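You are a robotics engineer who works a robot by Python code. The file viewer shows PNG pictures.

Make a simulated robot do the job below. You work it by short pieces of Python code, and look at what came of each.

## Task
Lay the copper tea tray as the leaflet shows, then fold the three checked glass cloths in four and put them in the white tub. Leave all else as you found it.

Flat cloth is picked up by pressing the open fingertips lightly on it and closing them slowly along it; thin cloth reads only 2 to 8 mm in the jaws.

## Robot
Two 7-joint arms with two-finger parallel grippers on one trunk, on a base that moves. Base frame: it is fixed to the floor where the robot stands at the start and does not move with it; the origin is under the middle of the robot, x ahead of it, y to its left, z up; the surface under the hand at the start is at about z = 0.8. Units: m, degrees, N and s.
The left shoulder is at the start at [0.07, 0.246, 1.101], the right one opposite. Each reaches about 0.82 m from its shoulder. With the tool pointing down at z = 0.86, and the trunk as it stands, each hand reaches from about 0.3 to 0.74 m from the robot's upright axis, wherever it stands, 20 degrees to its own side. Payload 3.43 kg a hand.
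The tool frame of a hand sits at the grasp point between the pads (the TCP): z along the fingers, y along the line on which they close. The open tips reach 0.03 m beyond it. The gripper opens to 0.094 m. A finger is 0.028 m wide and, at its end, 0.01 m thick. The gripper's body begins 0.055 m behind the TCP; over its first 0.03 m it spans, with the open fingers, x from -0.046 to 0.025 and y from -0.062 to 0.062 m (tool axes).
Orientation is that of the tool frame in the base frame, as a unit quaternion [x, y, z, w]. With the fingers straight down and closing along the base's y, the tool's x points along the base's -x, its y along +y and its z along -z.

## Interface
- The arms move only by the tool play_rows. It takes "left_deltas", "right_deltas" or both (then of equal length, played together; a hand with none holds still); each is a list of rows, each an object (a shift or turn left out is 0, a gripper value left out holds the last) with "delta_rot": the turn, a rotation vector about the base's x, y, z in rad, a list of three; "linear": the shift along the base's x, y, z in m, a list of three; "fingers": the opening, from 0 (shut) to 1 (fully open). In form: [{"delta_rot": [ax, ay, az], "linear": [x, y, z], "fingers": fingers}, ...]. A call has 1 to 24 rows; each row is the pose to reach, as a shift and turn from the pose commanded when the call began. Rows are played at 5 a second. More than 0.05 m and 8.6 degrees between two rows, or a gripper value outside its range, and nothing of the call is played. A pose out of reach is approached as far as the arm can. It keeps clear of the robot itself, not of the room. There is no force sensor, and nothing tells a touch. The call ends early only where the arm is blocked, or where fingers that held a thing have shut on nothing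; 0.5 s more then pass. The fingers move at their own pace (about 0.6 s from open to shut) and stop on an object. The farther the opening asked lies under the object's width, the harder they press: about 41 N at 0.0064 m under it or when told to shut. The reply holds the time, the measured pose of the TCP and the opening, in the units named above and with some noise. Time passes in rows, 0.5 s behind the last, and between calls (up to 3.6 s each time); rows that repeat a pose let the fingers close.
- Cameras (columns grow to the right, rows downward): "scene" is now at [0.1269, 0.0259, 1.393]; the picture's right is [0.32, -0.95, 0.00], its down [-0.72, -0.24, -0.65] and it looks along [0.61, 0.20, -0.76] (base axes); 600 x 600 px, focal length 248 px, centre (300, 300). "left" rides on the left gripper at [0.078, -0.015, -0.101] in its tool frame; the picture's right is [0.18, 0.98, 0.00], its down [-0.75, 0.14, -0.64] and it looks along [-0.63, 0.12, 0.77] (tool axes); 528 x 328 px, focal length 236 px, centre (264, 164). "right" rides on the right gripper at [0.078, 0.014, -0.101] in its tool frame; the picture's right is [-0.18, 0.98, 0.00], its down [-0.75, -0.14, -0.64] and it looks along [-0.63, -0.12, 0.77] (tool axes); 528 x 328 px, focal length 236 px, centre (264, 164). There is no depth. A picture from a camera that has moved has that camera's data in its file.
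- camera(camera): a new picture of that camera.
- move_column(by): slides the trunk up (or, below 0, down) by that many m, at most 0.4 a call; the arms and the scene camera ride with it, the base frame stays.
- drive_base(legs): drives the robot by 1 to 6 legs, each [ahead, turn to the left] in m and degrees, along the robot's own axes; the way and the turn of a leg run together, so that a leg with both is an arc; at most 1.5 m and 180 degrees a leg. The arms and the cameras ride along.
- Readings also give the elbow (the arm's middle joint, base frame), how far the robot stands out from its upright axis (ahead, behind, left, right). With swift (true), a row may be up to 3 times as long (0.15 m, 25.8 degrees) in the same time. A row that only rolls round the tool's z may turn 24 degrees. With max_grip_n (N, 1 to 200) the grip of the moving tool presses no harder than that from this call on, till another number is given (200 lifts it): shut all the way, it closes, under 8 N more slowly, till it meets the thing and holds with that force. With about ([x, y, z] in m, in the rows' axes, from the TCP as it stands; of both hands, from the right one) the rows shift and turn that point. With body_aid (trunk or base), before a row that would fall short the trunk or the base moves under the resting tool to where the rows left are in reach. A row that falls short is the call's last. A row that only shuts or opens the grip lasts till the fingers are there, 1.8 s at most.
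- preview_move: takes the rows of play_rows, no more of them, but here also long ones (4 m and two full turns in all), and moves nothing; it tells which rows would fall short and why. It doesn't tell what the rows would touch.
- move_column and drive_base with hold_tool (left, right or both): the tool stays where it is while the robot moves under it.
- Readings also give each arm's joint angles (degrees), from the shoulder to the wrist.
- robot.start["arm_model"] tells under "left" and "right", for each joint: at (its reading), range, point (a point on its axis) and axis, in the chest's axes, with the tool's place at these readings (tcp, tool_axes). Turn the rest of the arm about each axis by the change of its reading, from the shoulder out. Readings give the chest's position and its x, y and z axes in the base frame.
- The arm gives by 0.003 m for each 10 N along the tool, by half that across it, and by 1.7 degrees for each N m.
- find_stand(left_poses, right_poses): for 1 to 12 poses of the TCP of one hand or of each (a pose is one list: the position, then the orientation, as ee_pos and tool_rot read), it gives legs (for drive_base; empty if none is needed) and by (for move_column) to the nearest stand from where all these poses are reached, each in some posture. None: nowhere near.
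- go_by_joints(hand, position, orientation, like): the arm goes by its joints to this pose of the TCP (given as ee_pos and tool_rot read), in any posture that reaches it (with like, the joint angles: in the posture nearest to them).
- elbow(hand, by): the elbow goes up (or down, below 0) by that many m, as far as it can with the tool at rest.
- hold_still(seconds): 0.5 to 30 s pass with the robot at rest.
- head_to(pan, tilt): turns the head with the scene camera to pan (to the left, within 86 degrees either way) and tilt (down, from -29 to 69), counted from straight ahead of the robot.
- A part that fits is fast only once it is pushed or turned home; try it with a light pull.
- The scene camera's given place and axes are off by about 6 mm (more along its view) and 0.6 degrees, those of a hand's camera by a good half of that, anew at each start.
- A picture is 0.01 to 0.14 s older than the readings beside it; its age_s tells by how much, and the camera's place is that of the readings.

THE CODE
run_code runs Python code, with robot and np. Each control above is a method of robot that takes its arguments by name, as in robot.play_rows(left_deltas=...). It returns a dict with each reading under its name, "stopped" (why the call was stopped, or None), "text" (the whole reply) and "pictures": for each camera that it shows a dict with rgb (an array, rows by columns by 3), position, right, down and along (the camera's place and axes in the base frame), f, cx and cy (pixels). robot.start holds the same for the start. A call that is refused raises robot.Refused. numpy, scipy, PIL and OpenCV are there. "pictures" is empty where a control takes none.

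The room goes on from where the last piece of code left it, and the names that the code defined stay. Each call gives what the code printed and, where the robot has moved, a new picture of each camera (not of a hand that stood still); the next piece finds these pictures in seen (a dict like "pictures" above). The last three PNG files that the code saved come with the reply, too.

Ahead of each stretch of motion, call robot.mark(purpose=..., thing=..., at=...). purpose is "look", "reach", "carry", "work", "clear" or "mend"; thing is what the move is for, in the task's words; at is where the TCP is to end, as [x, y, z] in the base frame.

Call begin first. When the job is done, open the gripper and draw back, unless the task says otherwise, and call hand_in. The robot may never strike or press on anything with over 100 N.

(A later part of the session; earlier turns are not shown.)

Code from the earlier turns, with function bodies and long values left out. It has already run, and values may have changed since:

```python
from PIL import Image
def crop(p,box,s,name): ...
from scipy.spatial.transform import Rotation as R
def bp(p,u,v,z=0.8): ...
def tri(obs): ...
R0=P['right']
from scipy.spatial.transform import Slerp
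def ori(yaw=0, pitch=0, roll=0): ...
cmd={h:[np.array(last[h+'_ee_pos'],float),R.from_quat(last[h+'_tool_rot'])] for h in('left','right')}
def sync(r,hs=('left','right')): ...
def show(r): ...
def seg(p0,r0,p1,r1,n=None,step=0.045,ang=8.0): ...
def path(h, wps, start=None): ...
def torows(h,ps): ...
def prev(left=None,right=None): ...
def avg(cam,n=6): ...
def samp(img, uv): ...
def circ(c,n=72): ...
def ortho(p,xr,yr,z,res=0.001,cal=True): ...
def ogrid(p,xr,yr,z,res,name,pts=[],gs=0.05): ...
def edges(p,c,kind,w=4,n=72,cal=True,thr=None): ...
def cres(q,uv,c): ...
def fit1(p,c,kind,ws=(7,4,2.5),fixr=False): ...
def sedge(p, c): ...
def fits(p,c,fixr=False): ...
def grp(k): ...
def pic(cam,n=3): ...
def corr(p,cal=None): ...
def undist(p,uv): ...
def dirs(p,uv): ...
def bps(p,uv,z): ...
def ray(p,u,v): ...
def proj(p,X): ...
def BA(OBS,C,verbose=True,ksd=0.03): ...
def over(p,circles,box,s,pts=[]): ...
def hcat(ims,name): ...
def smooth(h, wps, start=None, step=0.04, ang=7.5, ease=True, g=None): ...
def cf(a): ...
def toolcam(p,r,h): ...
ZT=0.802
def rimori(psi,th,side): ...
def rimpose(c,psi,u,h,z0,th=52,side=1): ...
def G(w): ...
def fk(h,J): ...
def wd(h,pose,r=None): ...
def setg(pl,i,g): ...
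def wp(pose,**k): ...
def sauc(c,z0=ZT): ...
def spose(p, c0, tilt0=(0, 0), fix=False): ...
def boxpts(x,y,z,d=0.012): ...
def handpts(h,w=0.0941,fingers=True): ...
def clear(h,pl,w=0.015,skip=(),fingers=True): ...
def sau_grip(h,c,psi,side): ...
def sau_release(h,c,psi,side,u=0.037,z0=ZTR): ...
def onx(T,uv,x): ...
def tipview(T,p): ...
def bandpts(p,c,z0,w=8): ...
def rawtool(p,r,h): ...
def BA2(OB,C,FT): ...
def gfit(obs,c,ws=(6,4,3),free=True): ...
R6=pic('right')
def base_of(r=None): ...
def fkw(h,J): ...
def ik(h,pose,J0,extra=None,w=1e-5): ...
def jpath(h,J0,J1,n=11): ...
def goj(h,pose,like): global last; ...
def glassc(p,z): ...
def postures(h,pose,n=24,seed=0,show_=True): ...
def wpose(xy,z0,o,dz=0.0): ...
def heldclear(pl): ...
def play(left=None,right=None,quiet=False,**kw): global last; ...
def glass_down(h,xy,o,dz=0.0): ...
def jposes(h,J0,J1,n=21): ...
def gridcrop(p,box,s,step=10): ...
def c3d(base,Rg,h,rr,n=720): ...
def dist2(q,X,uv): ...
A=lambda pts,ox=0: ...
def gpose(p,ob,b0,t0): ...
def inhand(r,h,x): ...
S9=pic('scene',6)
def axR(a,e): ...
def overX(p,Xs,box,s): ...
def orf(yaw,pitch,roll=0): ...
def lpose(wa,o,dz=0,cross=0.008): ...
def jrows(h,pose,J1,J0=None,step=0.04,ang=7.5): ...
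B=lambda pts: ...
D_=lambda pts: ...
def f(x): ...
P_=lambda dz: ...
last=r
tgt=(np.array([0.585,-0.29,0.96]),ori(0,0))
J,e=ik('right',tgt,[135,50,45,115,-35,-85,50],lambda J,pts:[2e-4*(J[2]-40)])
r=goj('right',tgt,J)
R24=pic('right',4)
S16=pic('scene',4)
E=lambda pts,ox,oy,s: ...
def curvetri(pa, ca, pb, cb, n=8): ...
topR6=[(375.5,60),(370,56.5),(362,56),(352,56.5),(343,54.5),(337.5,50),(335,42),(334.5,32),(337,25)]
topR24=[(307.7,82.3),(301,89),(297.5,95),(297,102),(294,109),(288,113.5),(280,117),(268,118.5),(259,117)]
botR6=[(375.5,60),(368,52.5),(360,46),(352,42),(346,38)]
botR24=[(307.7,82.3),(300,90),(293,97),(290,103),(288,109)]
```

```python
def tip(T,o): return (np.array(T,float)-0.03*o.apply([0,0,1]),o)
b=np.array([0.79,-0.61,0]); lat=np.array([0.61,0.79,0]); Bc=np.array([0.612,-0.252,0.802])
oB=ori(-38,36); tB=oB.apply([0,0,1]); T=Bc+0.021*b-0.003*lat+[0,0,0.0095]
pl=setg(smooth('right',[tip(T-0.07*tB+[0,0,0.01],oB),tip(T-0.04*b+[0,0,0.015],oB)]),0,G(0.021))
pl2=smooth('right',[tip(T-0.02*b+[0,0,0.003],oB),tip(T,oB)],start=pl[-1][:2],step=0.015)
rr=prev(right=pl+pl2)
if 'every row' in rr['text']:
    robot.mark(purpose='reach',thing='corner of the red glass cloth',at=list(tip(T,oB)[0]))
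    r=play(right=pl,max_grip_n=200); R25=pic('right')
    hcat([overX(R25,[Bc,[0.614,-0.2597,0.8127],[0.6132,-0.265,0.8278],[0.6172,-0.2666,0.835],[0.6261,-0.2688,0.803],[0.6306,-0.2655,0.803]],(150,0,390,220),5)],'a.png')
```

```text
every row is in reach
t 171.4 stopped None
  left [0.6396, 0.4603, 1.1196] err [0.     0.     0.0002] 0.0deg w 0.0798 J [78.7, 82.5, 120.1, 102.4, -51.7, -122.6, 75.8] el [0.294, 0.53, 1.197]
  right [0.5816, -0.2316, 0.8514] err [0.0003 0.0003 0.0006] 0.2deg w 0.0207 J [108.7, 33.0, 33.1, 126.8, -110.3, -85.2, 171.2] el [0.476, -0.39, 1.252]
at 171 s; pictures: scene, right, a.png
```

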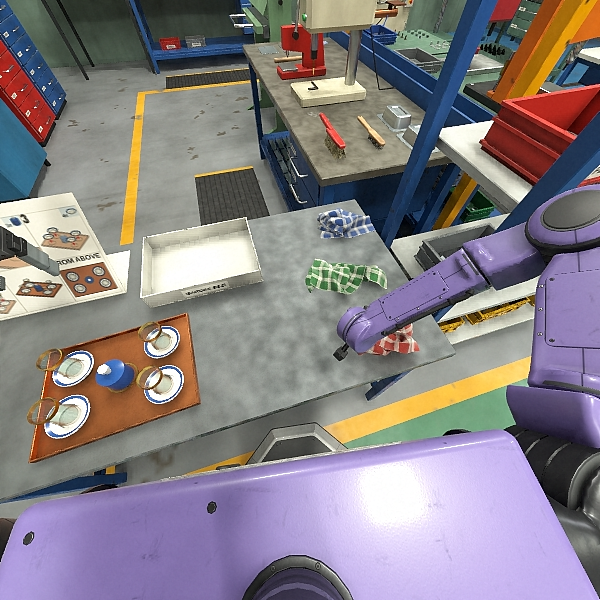

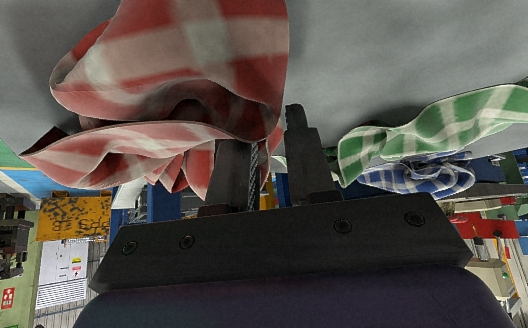

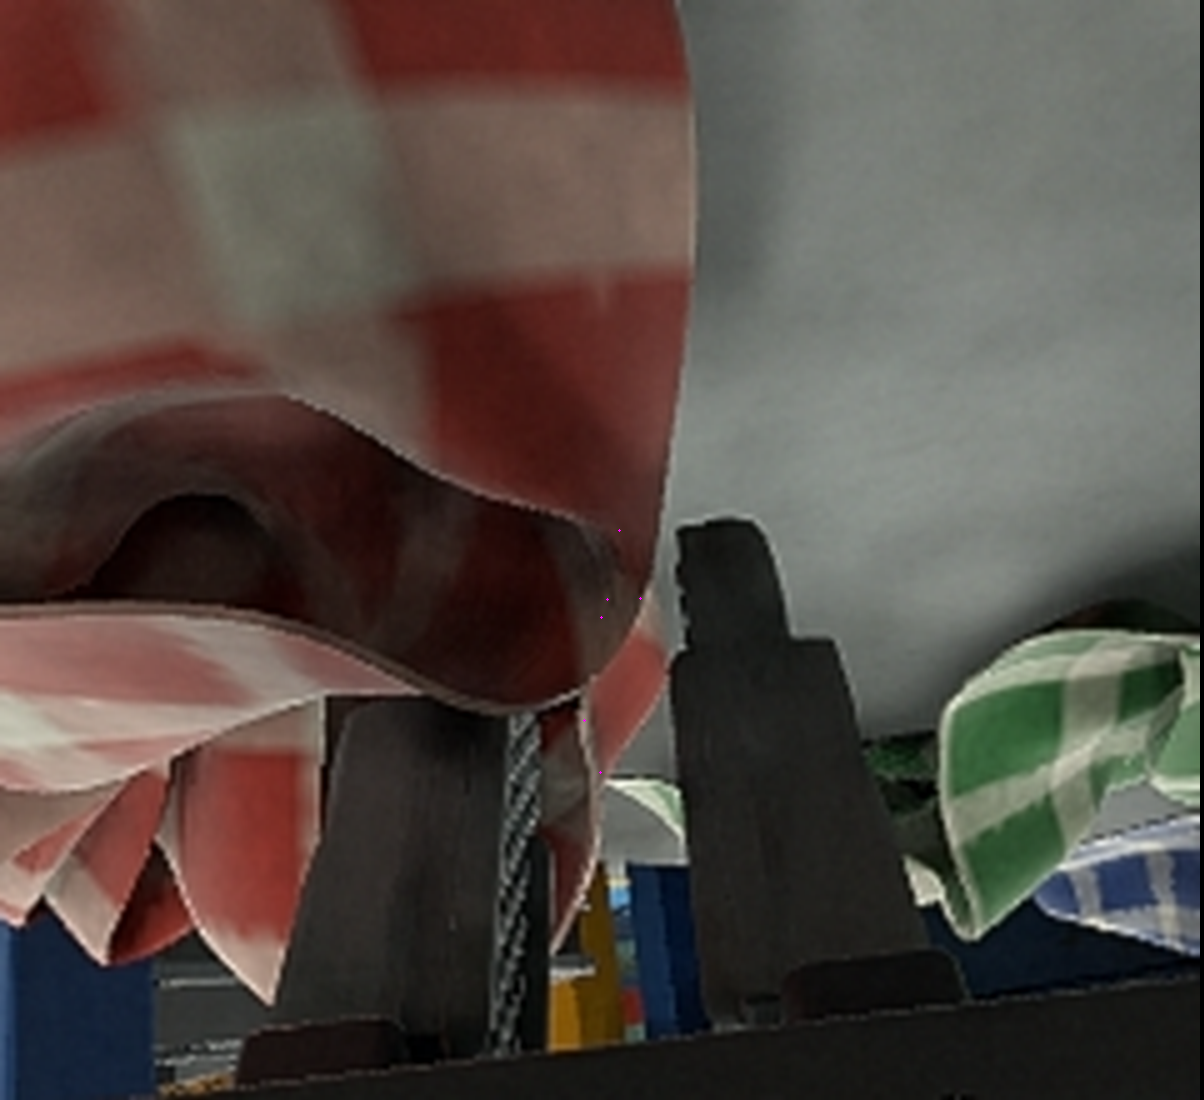

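```python
r=play(right=pl2)
r=play(right=path('right',[dict(g=0.0,n=1)]))
R26=pic('right')
if r['right_gripper_width']>0.0008:
    robot.mark(purpose='work',thing='red glass cloth',at=[0.62,-0.2,1.0])
    r=play(right=smooth('right',[tip(T+[0,0,0.05],ori(-30,25)),tip([0.61,-0.22,0.96],ori(0,0))])); R27=pic('right')
```

```text
t 172.7 stopped None
  left [0.6396, 0.4602, 1.1196] err [ 0.     -0.0001  0.0002] 0.0deg w 0.0798 J [78.7, 82.5, 120.1, 102.4, -51.7, -122.6, 75.8] el [0.294, 0.53, 1.197]
  right [0.6126, -0.2561, 0.8357] err [-0.0003  0.0002 -0.0001] 0.1deg w 0.0207 J [107.5, 35.0, 31.4, 120.4, -114.3, -78.4, 164.2] el [0.472, -0.4, 1.245]
t 173.4 stopped None
  left [0.6396, 0.4602, 1.1196] err [ 0.     -0.0001  0.0002] 0.0deg w 0.0798 J [78.7, 82.5, 120.1, 102.4, -51.7, -122.6, 75.8] el [0.294, 0.53, 1.197]
  right [0.6129, -0.2562, 0.8357] err [ 0.      0.0001 -0.0001] 0.1deg w 0.0017 J [107.5, 35.0, 31.4, 120.3, -114.3, -78.4, 164.2] el [0.472, -0.399, 1.244]
t 175.5 stopped None
  left [0.6395, 0.46, 1.1195] err [-0.0001 -0.0003  0.0001] 0.0deg w 0.0798 J [78.6, 82.6, 120.1, 102.5, -51.9, -122.3, 75.7] el [0.294, 0.53, 1.198]
  right [0.6103, -0.2195, 0.9904] err [0.0003 0.0005 0.0004] 0.3deg w 0.0017 J [130.3, 48.1, 41.2, 116.3, -50.7, -76.7, 74.8] el [0.403, -0.449, 1.313]
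at 176 s; pictures: scene, right
```

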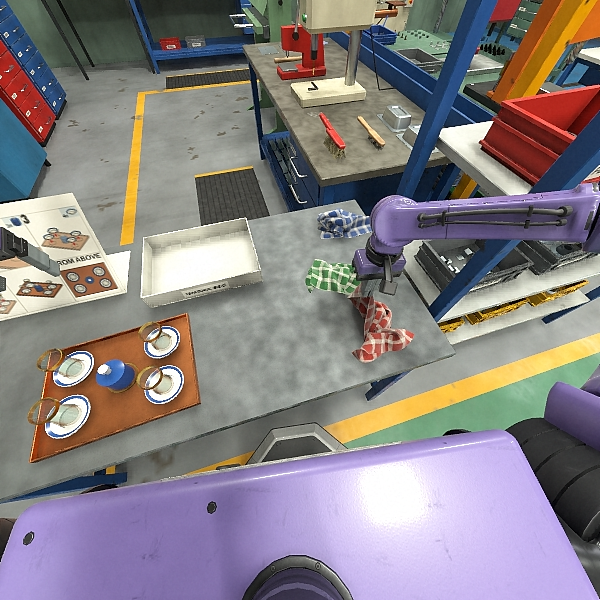

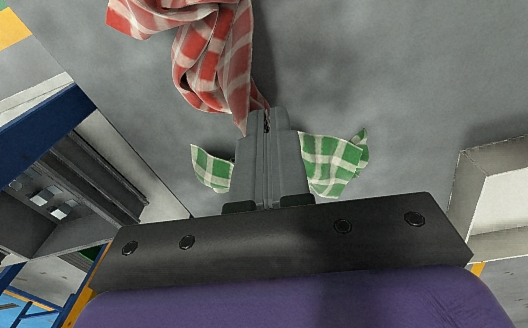

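```python
pl=smooth('right',[tip([0.63,-0.14,1.10],ori(45,0)),tip([0.66,-0.08,1.21],ori(90,0))],step=0.035)
rr=prev(right=pl)
for ez in(1.3,1.35,1.4):
    J,e=ik('right',pl[-1],last['right_joint angles'],lambda J,pts:[0.3*(pts[3][2]-ez)]); print('   ',J.round(0),round(e,4),fkw('right',J)[2][3])
```

```text
every row is in reach
    [ 111.   24.  100.   80.  -15. -145.   29.] 0.0 [ 0.4862 -0.3361  1.3   ]
    [ 125.   24.   81.   80.  -15. -126.   11.] 0.0 [ 0.4593 -0.3369  1.35  ]
    [ 139.   19.   61.   80.   -7. -112.   -5.] 0.0 [ 0.4246 -0.3174  1.4   ]
at 176 s; pictures: scene
```

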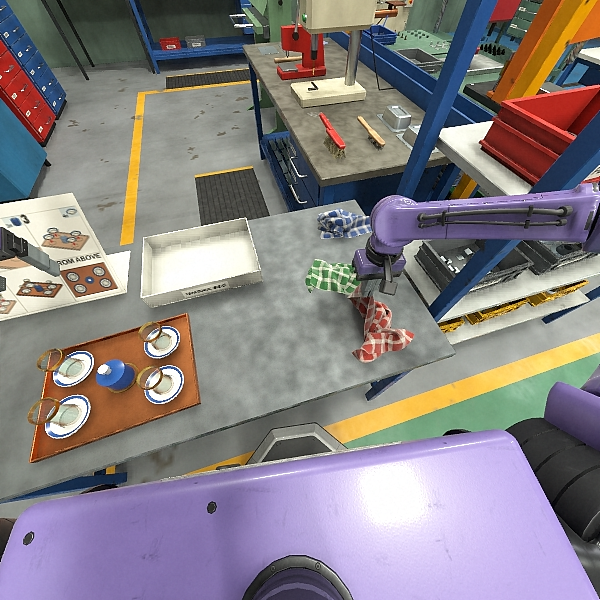

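```python
plL=smooth('left',[([0.62,0.17,1.06],ori(-80,55))],step=0.035)
rr=prev(left=plL,right=pl)
if 'every row' in rr['text']:
    robot.mark(purpose='work',thing='red glass cloth',at=list(pl[-1][0]))
    r=play(left=plL,right=pl)
    S17=pic('scene',4);L35=pic('left',4);R28=pic('right')
    hcat([gridcrop(S17,(230,150,400,360),5,20)],'a.png');Image.fromarray(gridcrop(L35,(100,0,430,230),4,20)).save('b.png')
```

```text
every row is in reach
t 179.3 stopped None
  left [0.6193, 0.1697, 1.0608] err [-0.0007 -0.0003  0.0008] 0.2deg w 0.0798 J [63.2, 75.9, 114.6, 118.6, -39.0, -60.4, -36.8] el [0.321, 0.521, 1.163]
  right [0.6599, -0.0794, 1.2401] err [-0.0001  0.0006  0.0001] 0.3deg w 0.0017 J [129.7, 22.8, 74.4, 79.7, -12.8, -121.5, 6.2] el [0.449, -0.332, 1.3671]
at 181 s; pictures: scene, right, left, a.png, b.png
```

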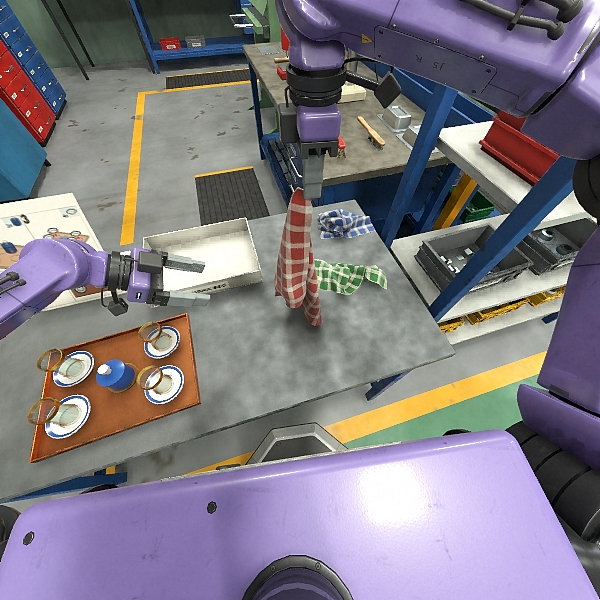

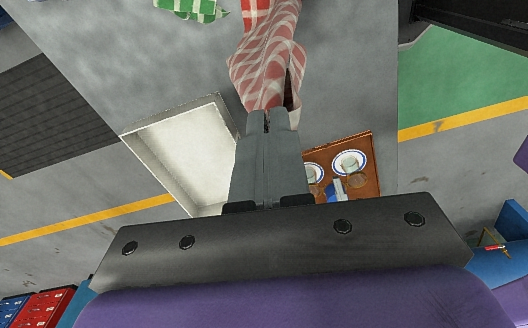

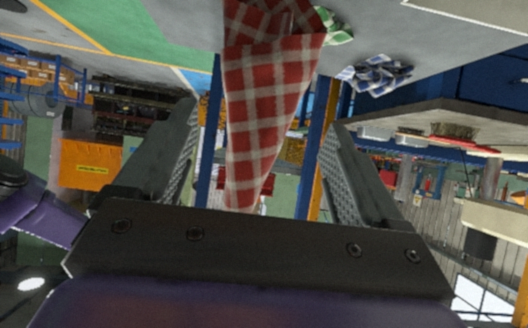

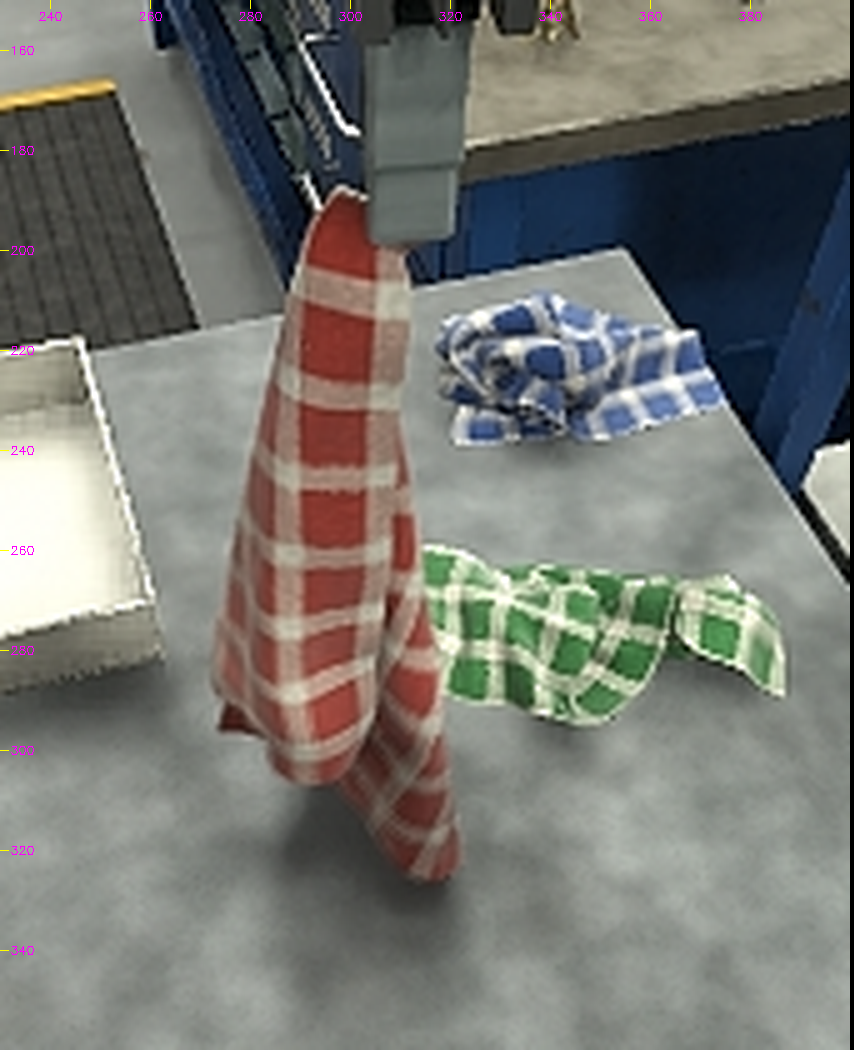

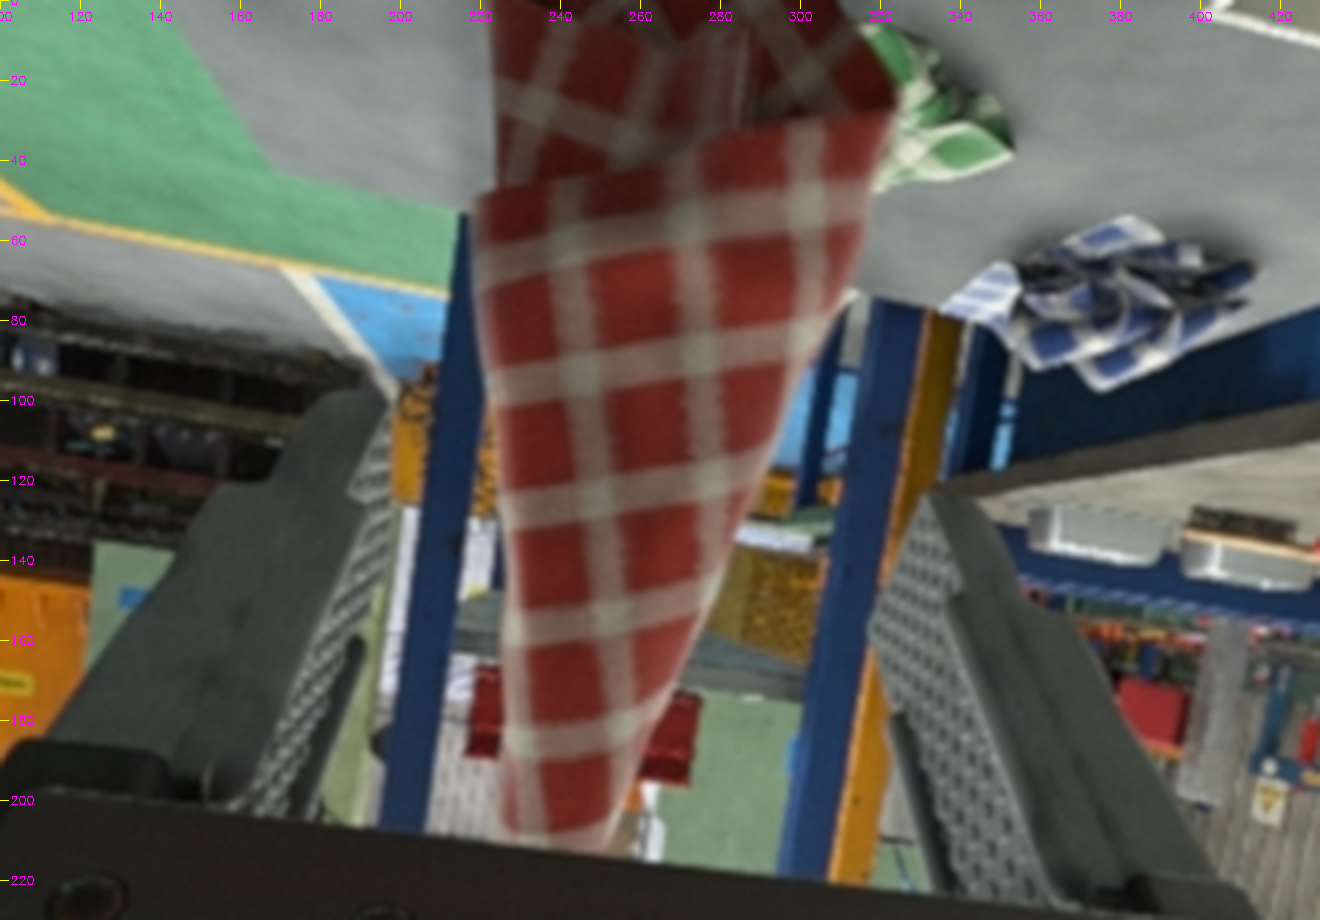

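```python
R28=pic('right',4); S17=pic('scene',10)
hcat([gridcrop(R28,(215,0,320,140),8),gridcrop(S17,(260,180,335,335),7.2)],'a.png')
```

```text
at 181 s; pictures: a.png
```

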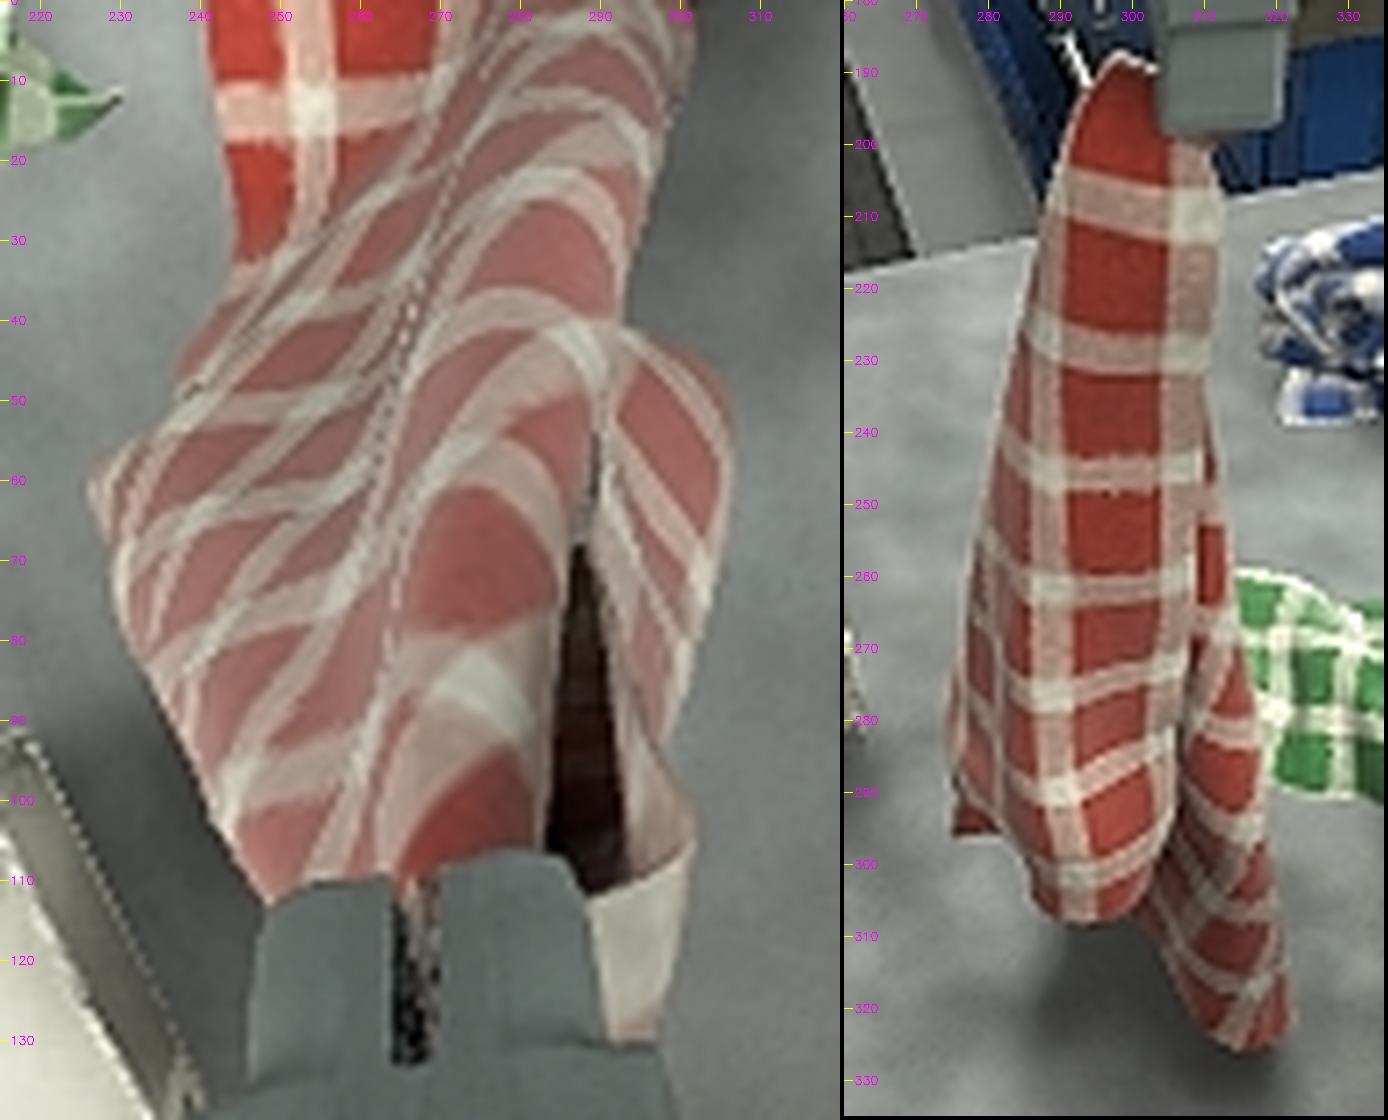

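```python
qS,qL,qR=corr(S17),corr(L35),corr(R28)
for s_,l_ in(((281.5,290),(243,60)),((281.5,290),(246,93)),((281,279),(246,93)),((291,302),(220,66)),((291,290),(223,98)),((292,307.5),(219,49)),((275,295.5),(323,25)),((284,300),(242,45))):
    X,e=tri([(qS,*s_),(qL,*l_)]); print(s_,l_,X,round(e[0],4),'R',proj(qR,X).round(0))
for s_,r_ in(((299,306),(293,42)),((302,301),(293,42)),((304,295),(291,50)),((292,307.5),(305,48)),((316,326),(290,-5))):
    X,e=tri([(qS,*s_),(qR,*r_)]); print(s_,r_,X,round(e[0],4),'L',proj(qL,X).round(0))
```

```text
(281.5, 290) (243, 60) [ 0.6355 -0.0109  0.956 ] 0.0083 R [288.  80.]
(281.5, 290) (246, 93) [ 0.633  -0.0113  0.986 ] 0.0067 R [291.  87.]
(281, 279) (246, 93) [ 0.644  -0.0133  0.9931] 0.0064 R [284.  89.]
(291, 302) (220, 66) [ 0.604  -0.0309  0.9596] 0.0009 R [307.  65.]
(291, 290) (223, 98) [ 0.6132 -0.0332  0.9982] 0.0004 R [304.  73.]
(292, 307.5) (219, 49) [ 0.6002 -0.0323  0.9387] 0.0012 R [308.  59.]
(275, 295.5) (323, 25) [0.7021 0.0104 0.8827] 0.0186 R [253.  83.]
(284, 300) (242, 45) [ 0.6271 -0.0147  0.9335] 0.002 R [292.  72.]
(299, 306) (293, 42) [ 0.6193 -0.0538  0.9105] 0.0017 L [235.  38.]
(302, 301) (293, 42) [ 0.6204 -0.0605  0.9332] 0.0004 L [232.  56.]
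(304, 295) (291, 50) [ 0.624  -0.0611  0.9591] 0.0047 L [232.  75.]
(292, 307.5) (305, 48) [ 0.6045 -0.0397  0.9271] 0.0077 L [224.  44.]
(316, 326) (290, -5) [ 0.6092 -0.1058  0.7972] 0.0039 L [234. -25.]
at 181 s; pictures: none, as the robot has not moved
```

```python
pl=smooth('right',[tip([0.53,-0.06,1.205],ori(0,0)),tip([0.53,-0.05,1.17],ori(0,0)),tip([0.62,-0.05,1.05],ori(0,0)),tip([0.76,-0.06,0.94],ori(0,0))],step=0.03)
rr=prev(right=pl)
if 'every row' in rr['text']:
    robot.mark(purpose='work',thing='red glass cloth',at=list(pl[-1][0]))
    r=play(right=pl)
    S18=pic('scene',6);L36=pic('left',4);R29=pic('right')
    hcat([gridcrop(S18,(240,250,380,410),7,20)],'a.png')
```

```text
every row is in reach
t 187.4 stopped None
  left [0.6197, 0.1698, 1.0604] err [-0.0003 -0.0002  0.0004] 0.2deg w 0.0798 J [63.2, 75.9, 114.6, 118.5, -39.1, -60.4, -36.8] el [0.321, 0.521, 1.163]
  right [0.7594, -0.0597, 0.9696] err [-0.0006  0.0003 -0.0004] 0.4deg w 0.0017 J [109.6, 5.8, 48.0, 63.4, -29.4, -79.3, 64.3] el [0.51, -0.253, 1.274]
at 188 s; pictures: scene, right, a.png
```

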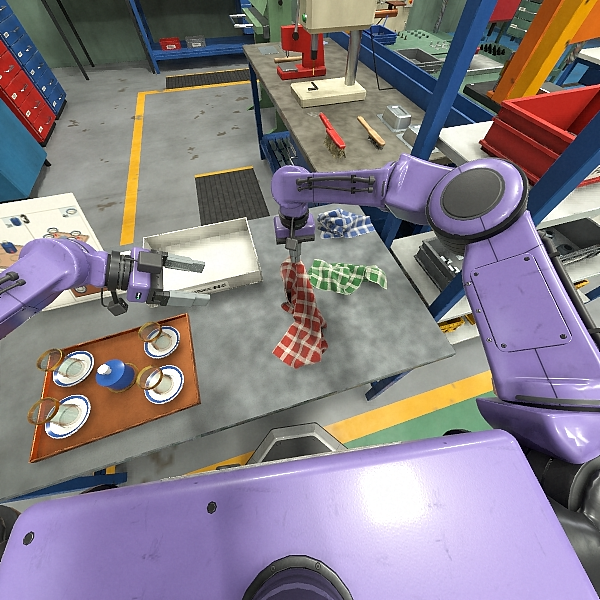

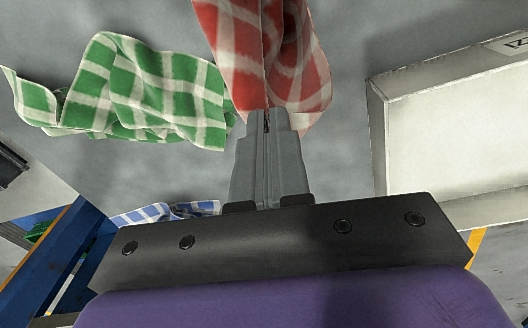

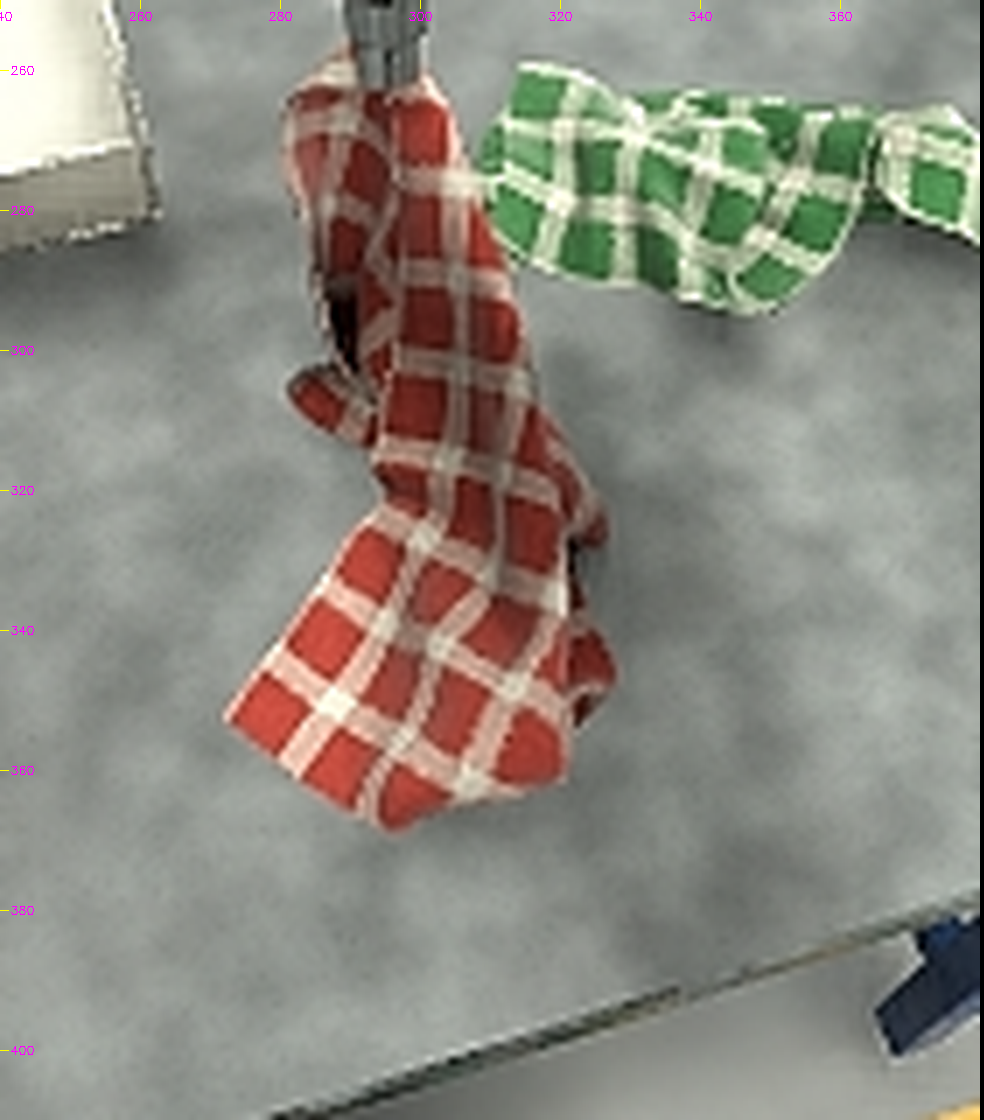

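```python
ogrid(S18,(0.42,0.80),(-0.2,0.12),0.804,0.0003,'a.png')
q=corr(S18); print(bps(q,[(272.2,352.3),(278.5,343),(286.5,333.5),(293,323.5),(282,360),(292,366.5)],0.804))
```

```text
[[ 0.5429  0.0339  0.804 ]
 [ 0.5682  0.014   0.804 ]
 [ 0.5946 -0.0118  0.804 ]
 [ 0.6245 -0.0344  0.804 ]
 [ 0.5172  0.0087  0.804 ]
 [ 0.4956 -0.0165  0.804 ]]
at 188 s; pictures: a.png
```

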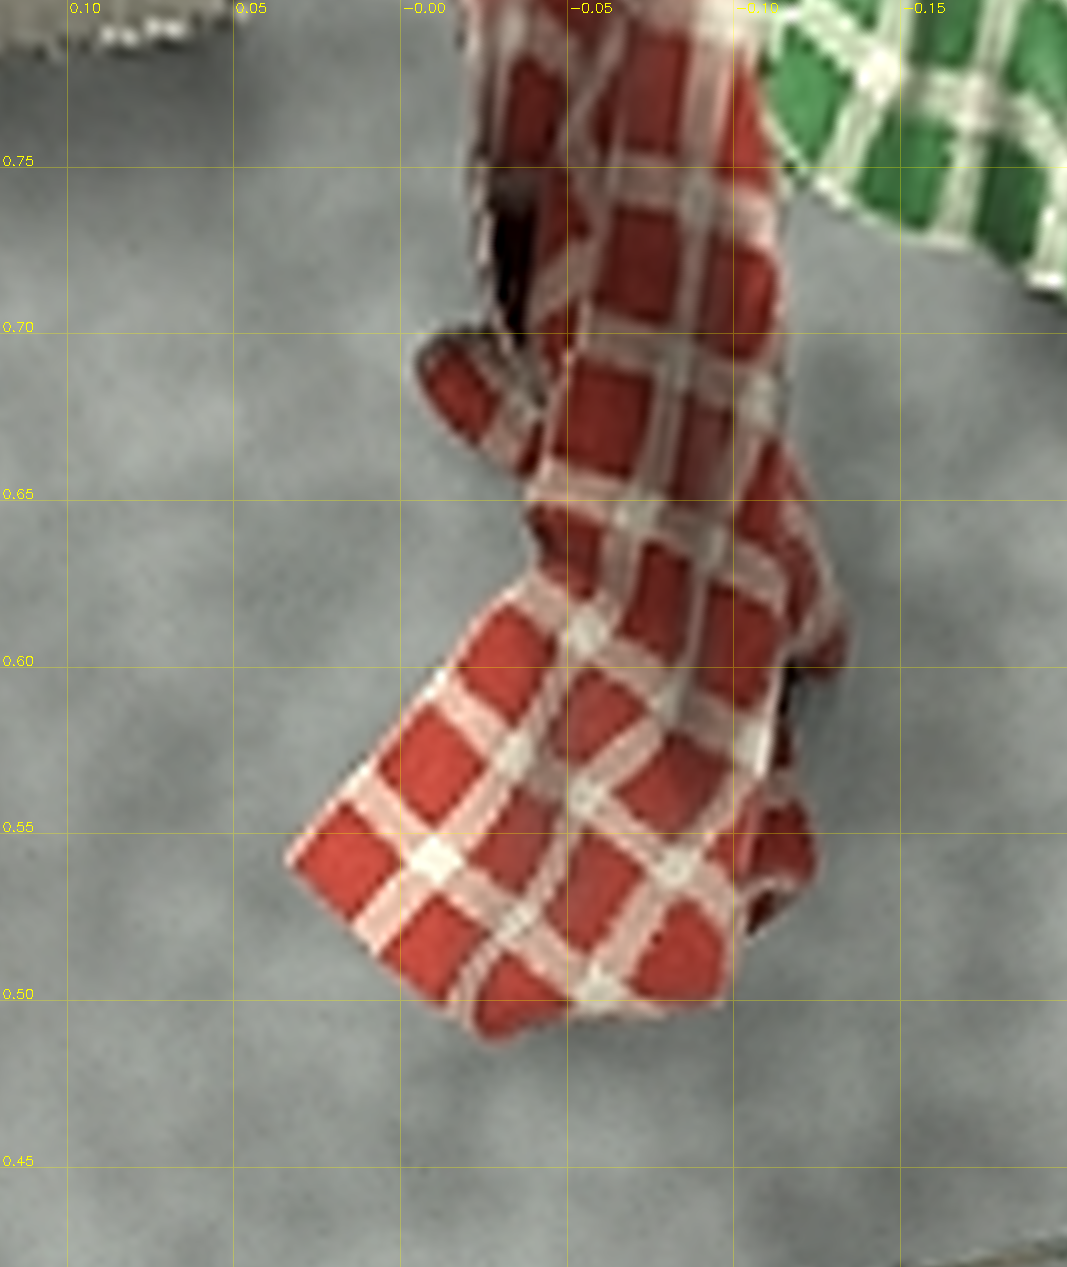

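```python
def hv(a): return np.array([np.cos(np.radians(a)),np.sin(np.radians(a)),0])
C2=np.array([0.542,0.034,ZT]); e1=hv(-41); e2=hv(-131); oC=ori(-41,0)
Tc=C2+0.015*e1+0.018*e2
pl=setg(smooth('left',[tip(Tc+[0.01,0.03,0.11],ori(-48,10)),tip(Tc+[0,0,0.035],oC)]),0,G(0.044))
rr=prev(left=pl+[(*tip(Tc,oC),None)])
if 'every row' in rr['text']:
    robot.mark(purpose='reach',thing='corner of the red glass cloth',at=list(tip(Tc,oC)[0]))
    r=play(left=pl); L37=pic('left',4)
    hcat([overX(L37,[C2+np.outer(np.linspace(0,0.08,17),e1)+[0,0,0.002],C2+np.outer(np.linspace(0,0.08,17),e2)+[0,0,0.002]],(130,0,400,220),5)],'a.png')
```

```text
every row is in reach
t 190.3 stopped None
  left [0.5412, 0.0105, 0.8674] err [-0.0003 -0.0001  0.0004] 0.4deg w 0.0445 J [75.2, 23.9, 81.3, 108.3, -78.2, -96.5, 75.1] el [0.495, 0.337, 1.121]
  right [0.7599, -0.0599, 0.9694] err [-0.0001  0.0001 -0.0006] 0.2deg w 0.0017 J [109.5, 5.7, 47.9, 63.2, -29.3, -79.2, 64.5] el [0.51, -0.253, 1.274]
at 190 s; pictures: scene, left, a.png
```

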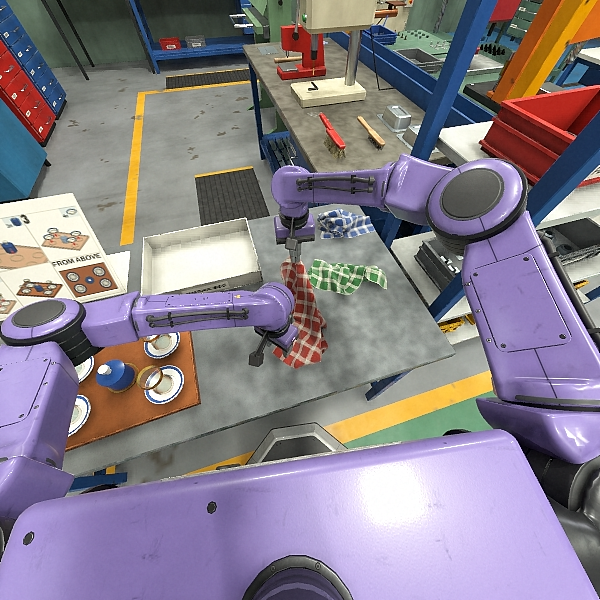

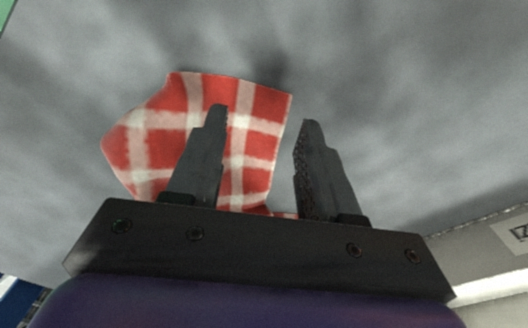

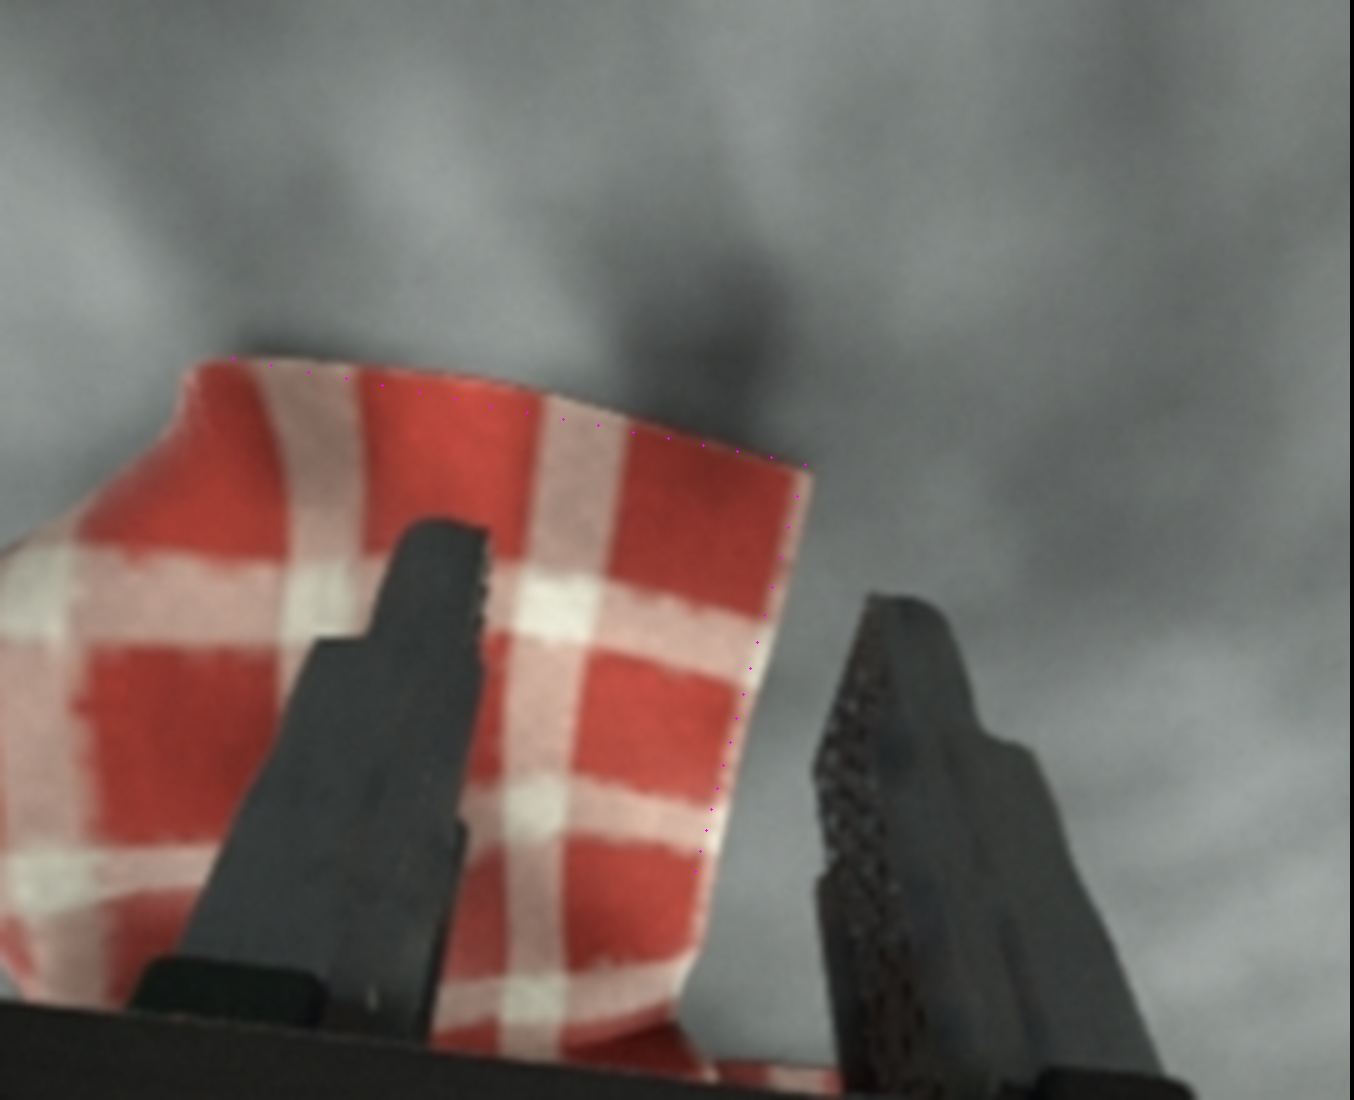

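```python
def closing(w0,dw=0.007): 
    ws=list(np.arange(w0-dw,0.012,-dw)); return [dict(g=G(w),n=1) for w in ws]+[dict(g=0.0,n=1),dict(n=1)]
Tc=C2+0.015*e1+0.0165*e2
r=play(left=path('left',[wp(tip(Tc+[0,0,0.012],oC),n=1),wp(tip(Tc+[0,0,0.003],oC),n=1),wp(tip(Tc+[0,0,-0.0007],oC),n=1)]))
robot.mark(purpose='work',thing='red glass cloth',at=list(tip(Tc+[0,0,0.04],oC)[0]))
r=play(left=path('left',closing(0.044)),max_grip_n=200)
L38=pic('left')
r=play(left=smooth('left',[tip(Tc+[0,0,0.04],oC)],step=0.025)); L39=pic('left'); S19=pic('scene')
hcat([gridcrop(L38,(160,30,360,220),4),gridcrop(L39,(160,30,360,220),4)],'a.png')
```

```text
t 191.2 stopped None
  left [0.5425, 0.0113, 0.8317] err [ 0.     -0.0004  0.0004] 0.3deg w 0.0445 J [71.1, 23.2, 80.0, 104.9, -83.6, -93.3, 72.4] el [0.49, 0.334, 1.101]
  right [0.7599, -0.06, 0.9695] err [-0.0001  0.     -0.0005] 0.2deg w 0.0017 J [109.5, 5.7, 47.9, 63.2, -29.3, -79.2, 64.6] el [0.51, -0.253, 1.274]
t 193.8 stopped None
  left [0.5421, 0.0113, 0.8322] err [-0.0004 -0.0004  0.0009] 0.5deg w 0.0028 J [71.1, 23.3, 80.0, 105.0, -83.5, -93.2, 72.3] el [0.49, 0.334, 1.101]
  right [0.7599, -0.0601, 0.9694] err [-0.0001 -0.0001 -0.0006] 0.2deg w 0.0017 J [109.5, 5.7, 47.9, 63.2, -29.3, -79.2, 64.6] el [0.51, -0.253, 1.274]
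t 195.0 stopped None
  left [0.5423, 0.0112, 0.8725] err [-0.0002 -0.0005  0.0005] 0.4deg w 0.0028 J [75.8, 24.3, 81.7, 108.7, -77.2, -96.9, 75.1] el [0.496, 0.339, 1.123]
  right [0.76, -0.06, 0.9694] err [ 0.      0.     -0.0006] 0.2deg w 0.0017 J [109.5, 5.7, 47.9, 63.2, -29.2, -79.3, 64.6] el [0.51, -0.253, 1.274]
at 195 s; pictures: scene, left, a.png
```

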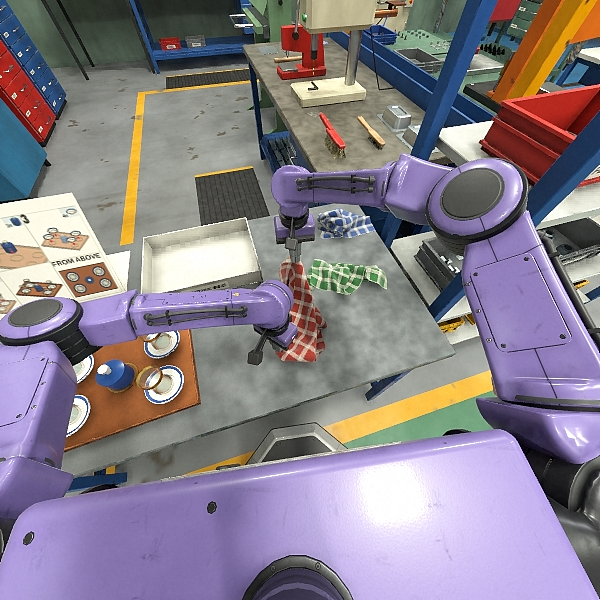

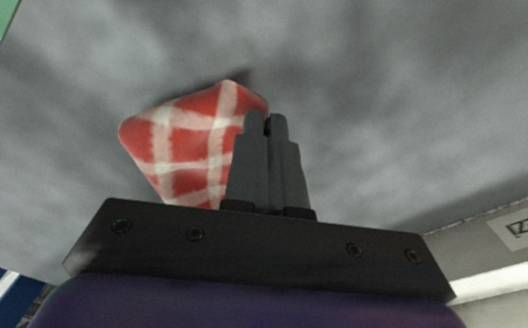

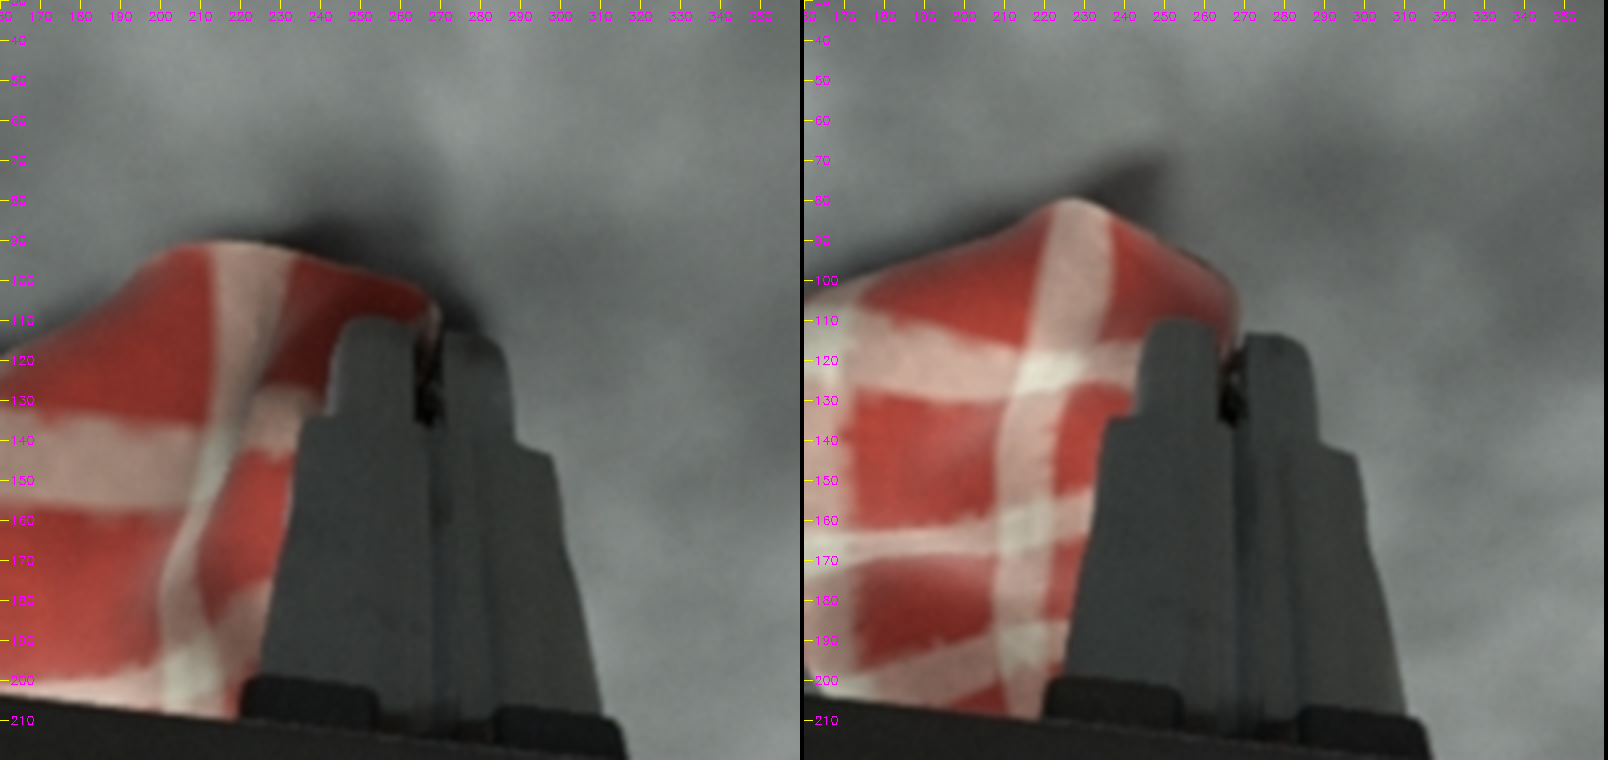

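```python
def both(wl,wr,step=0.035,ang=7.5):
    # waypoints for both hands, played in step with one another
    pl,ol=cmd['left'];pr,orr=cmd['right']; L_=[(pl,ol)]+list(wl); R_=[(pr,orr)]+list(wr); D=[0]
    for i in range(1,len(L_)):
        D.append(D[-1]+max(1e-3,*[max(np.linalg.norm(W[i][0]-W[i-1][0])/step,(W[i][1]*W[i-1][1].inv()).magnitude()*57.3/ang) for W in(L_,R_)]))
    D=np.array(D);T=D[-1]; n=max(2,int(np.ceil(T+0.9))); sp=np.ones(n); sp[0]=0.7; sp[-1]=0.4; ts=np.cumsum(sp)/sp.sum()*T; out=[]
    for W in(L_,R_):
        ps=np.array([w[0] for w in W]); sl=Slerp(D,R.concatenate([w[1] for w in W])); o=[]
        for t in ts:
            t=min(t,T); w=min(0.6,t,T-t); tt=np.linspace(t-w,t+w,7); o.append((np.array([np.interp(tt,D,ps[:,k]).mean() for k in range(3)]),sl(t),None))
        out.append(o)
    return out
def tipof(p): return p[0]+0.03*p[1].apply([0,0,1])
a,b_=both([tip([0.56,0.05,1.0],ori(-60,0)),tip([0.62,0.09,1.14],ori(-90,0))],[tip([0.70,-0.14,1.05],ori(45,0)),tip([0.62,-0.21,1.14],ori(90,0))])
print([round(np.linalg.norm(tipof(x)-tipof(y)),3) for x,y in zip(a,b_)])
rr=prev(left=a,right=b_)
if 'every row' in rr['text']:
    robot.mark(purpose='work',thing='red glass cloth',at=list(a[-1][0]))
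    r=play(left=a,right=b_); S20=pic('scene',5);L40=pic('left');R30=pic('right')
    hcat([gridcrop(S20,(180,190,430,390),6,20)],'a.png')
```

```text
[np.float64(0.244), np.float64(0.238), np.float64(0.234), np.float64(0.233), np.float64(0.235), np.float64(0.239), np.float64(0.242), np.float64(0.245), np.float64(0.252), np.float64(0.263), np.float64(0.277), np.float64(0.293), np.float64(0.3)]
every row is in reach
t 198.5 stopped None
  left [0.62, 0.0895, 1.1699] err [ 0.     -0.0005 -0.0001] 0.3deg w 0.0028 J [104.0, 32.7, 100.3, 98.8, -25.3, -133.8, 28.8] el [0.48, 0.379, 1.263]
  right [0.6203, -0.2101, 1.1699] err [ 0.0003 -0.0001 -0.0001] 0.2deg w 0.0017 J [134.8, 49.8, 63.9, 105.8, -24.0, -112.7, -2.8] el [0.386, -0.45, 1.332]
at 200 s; pictures: scene, right, left, a.png
```

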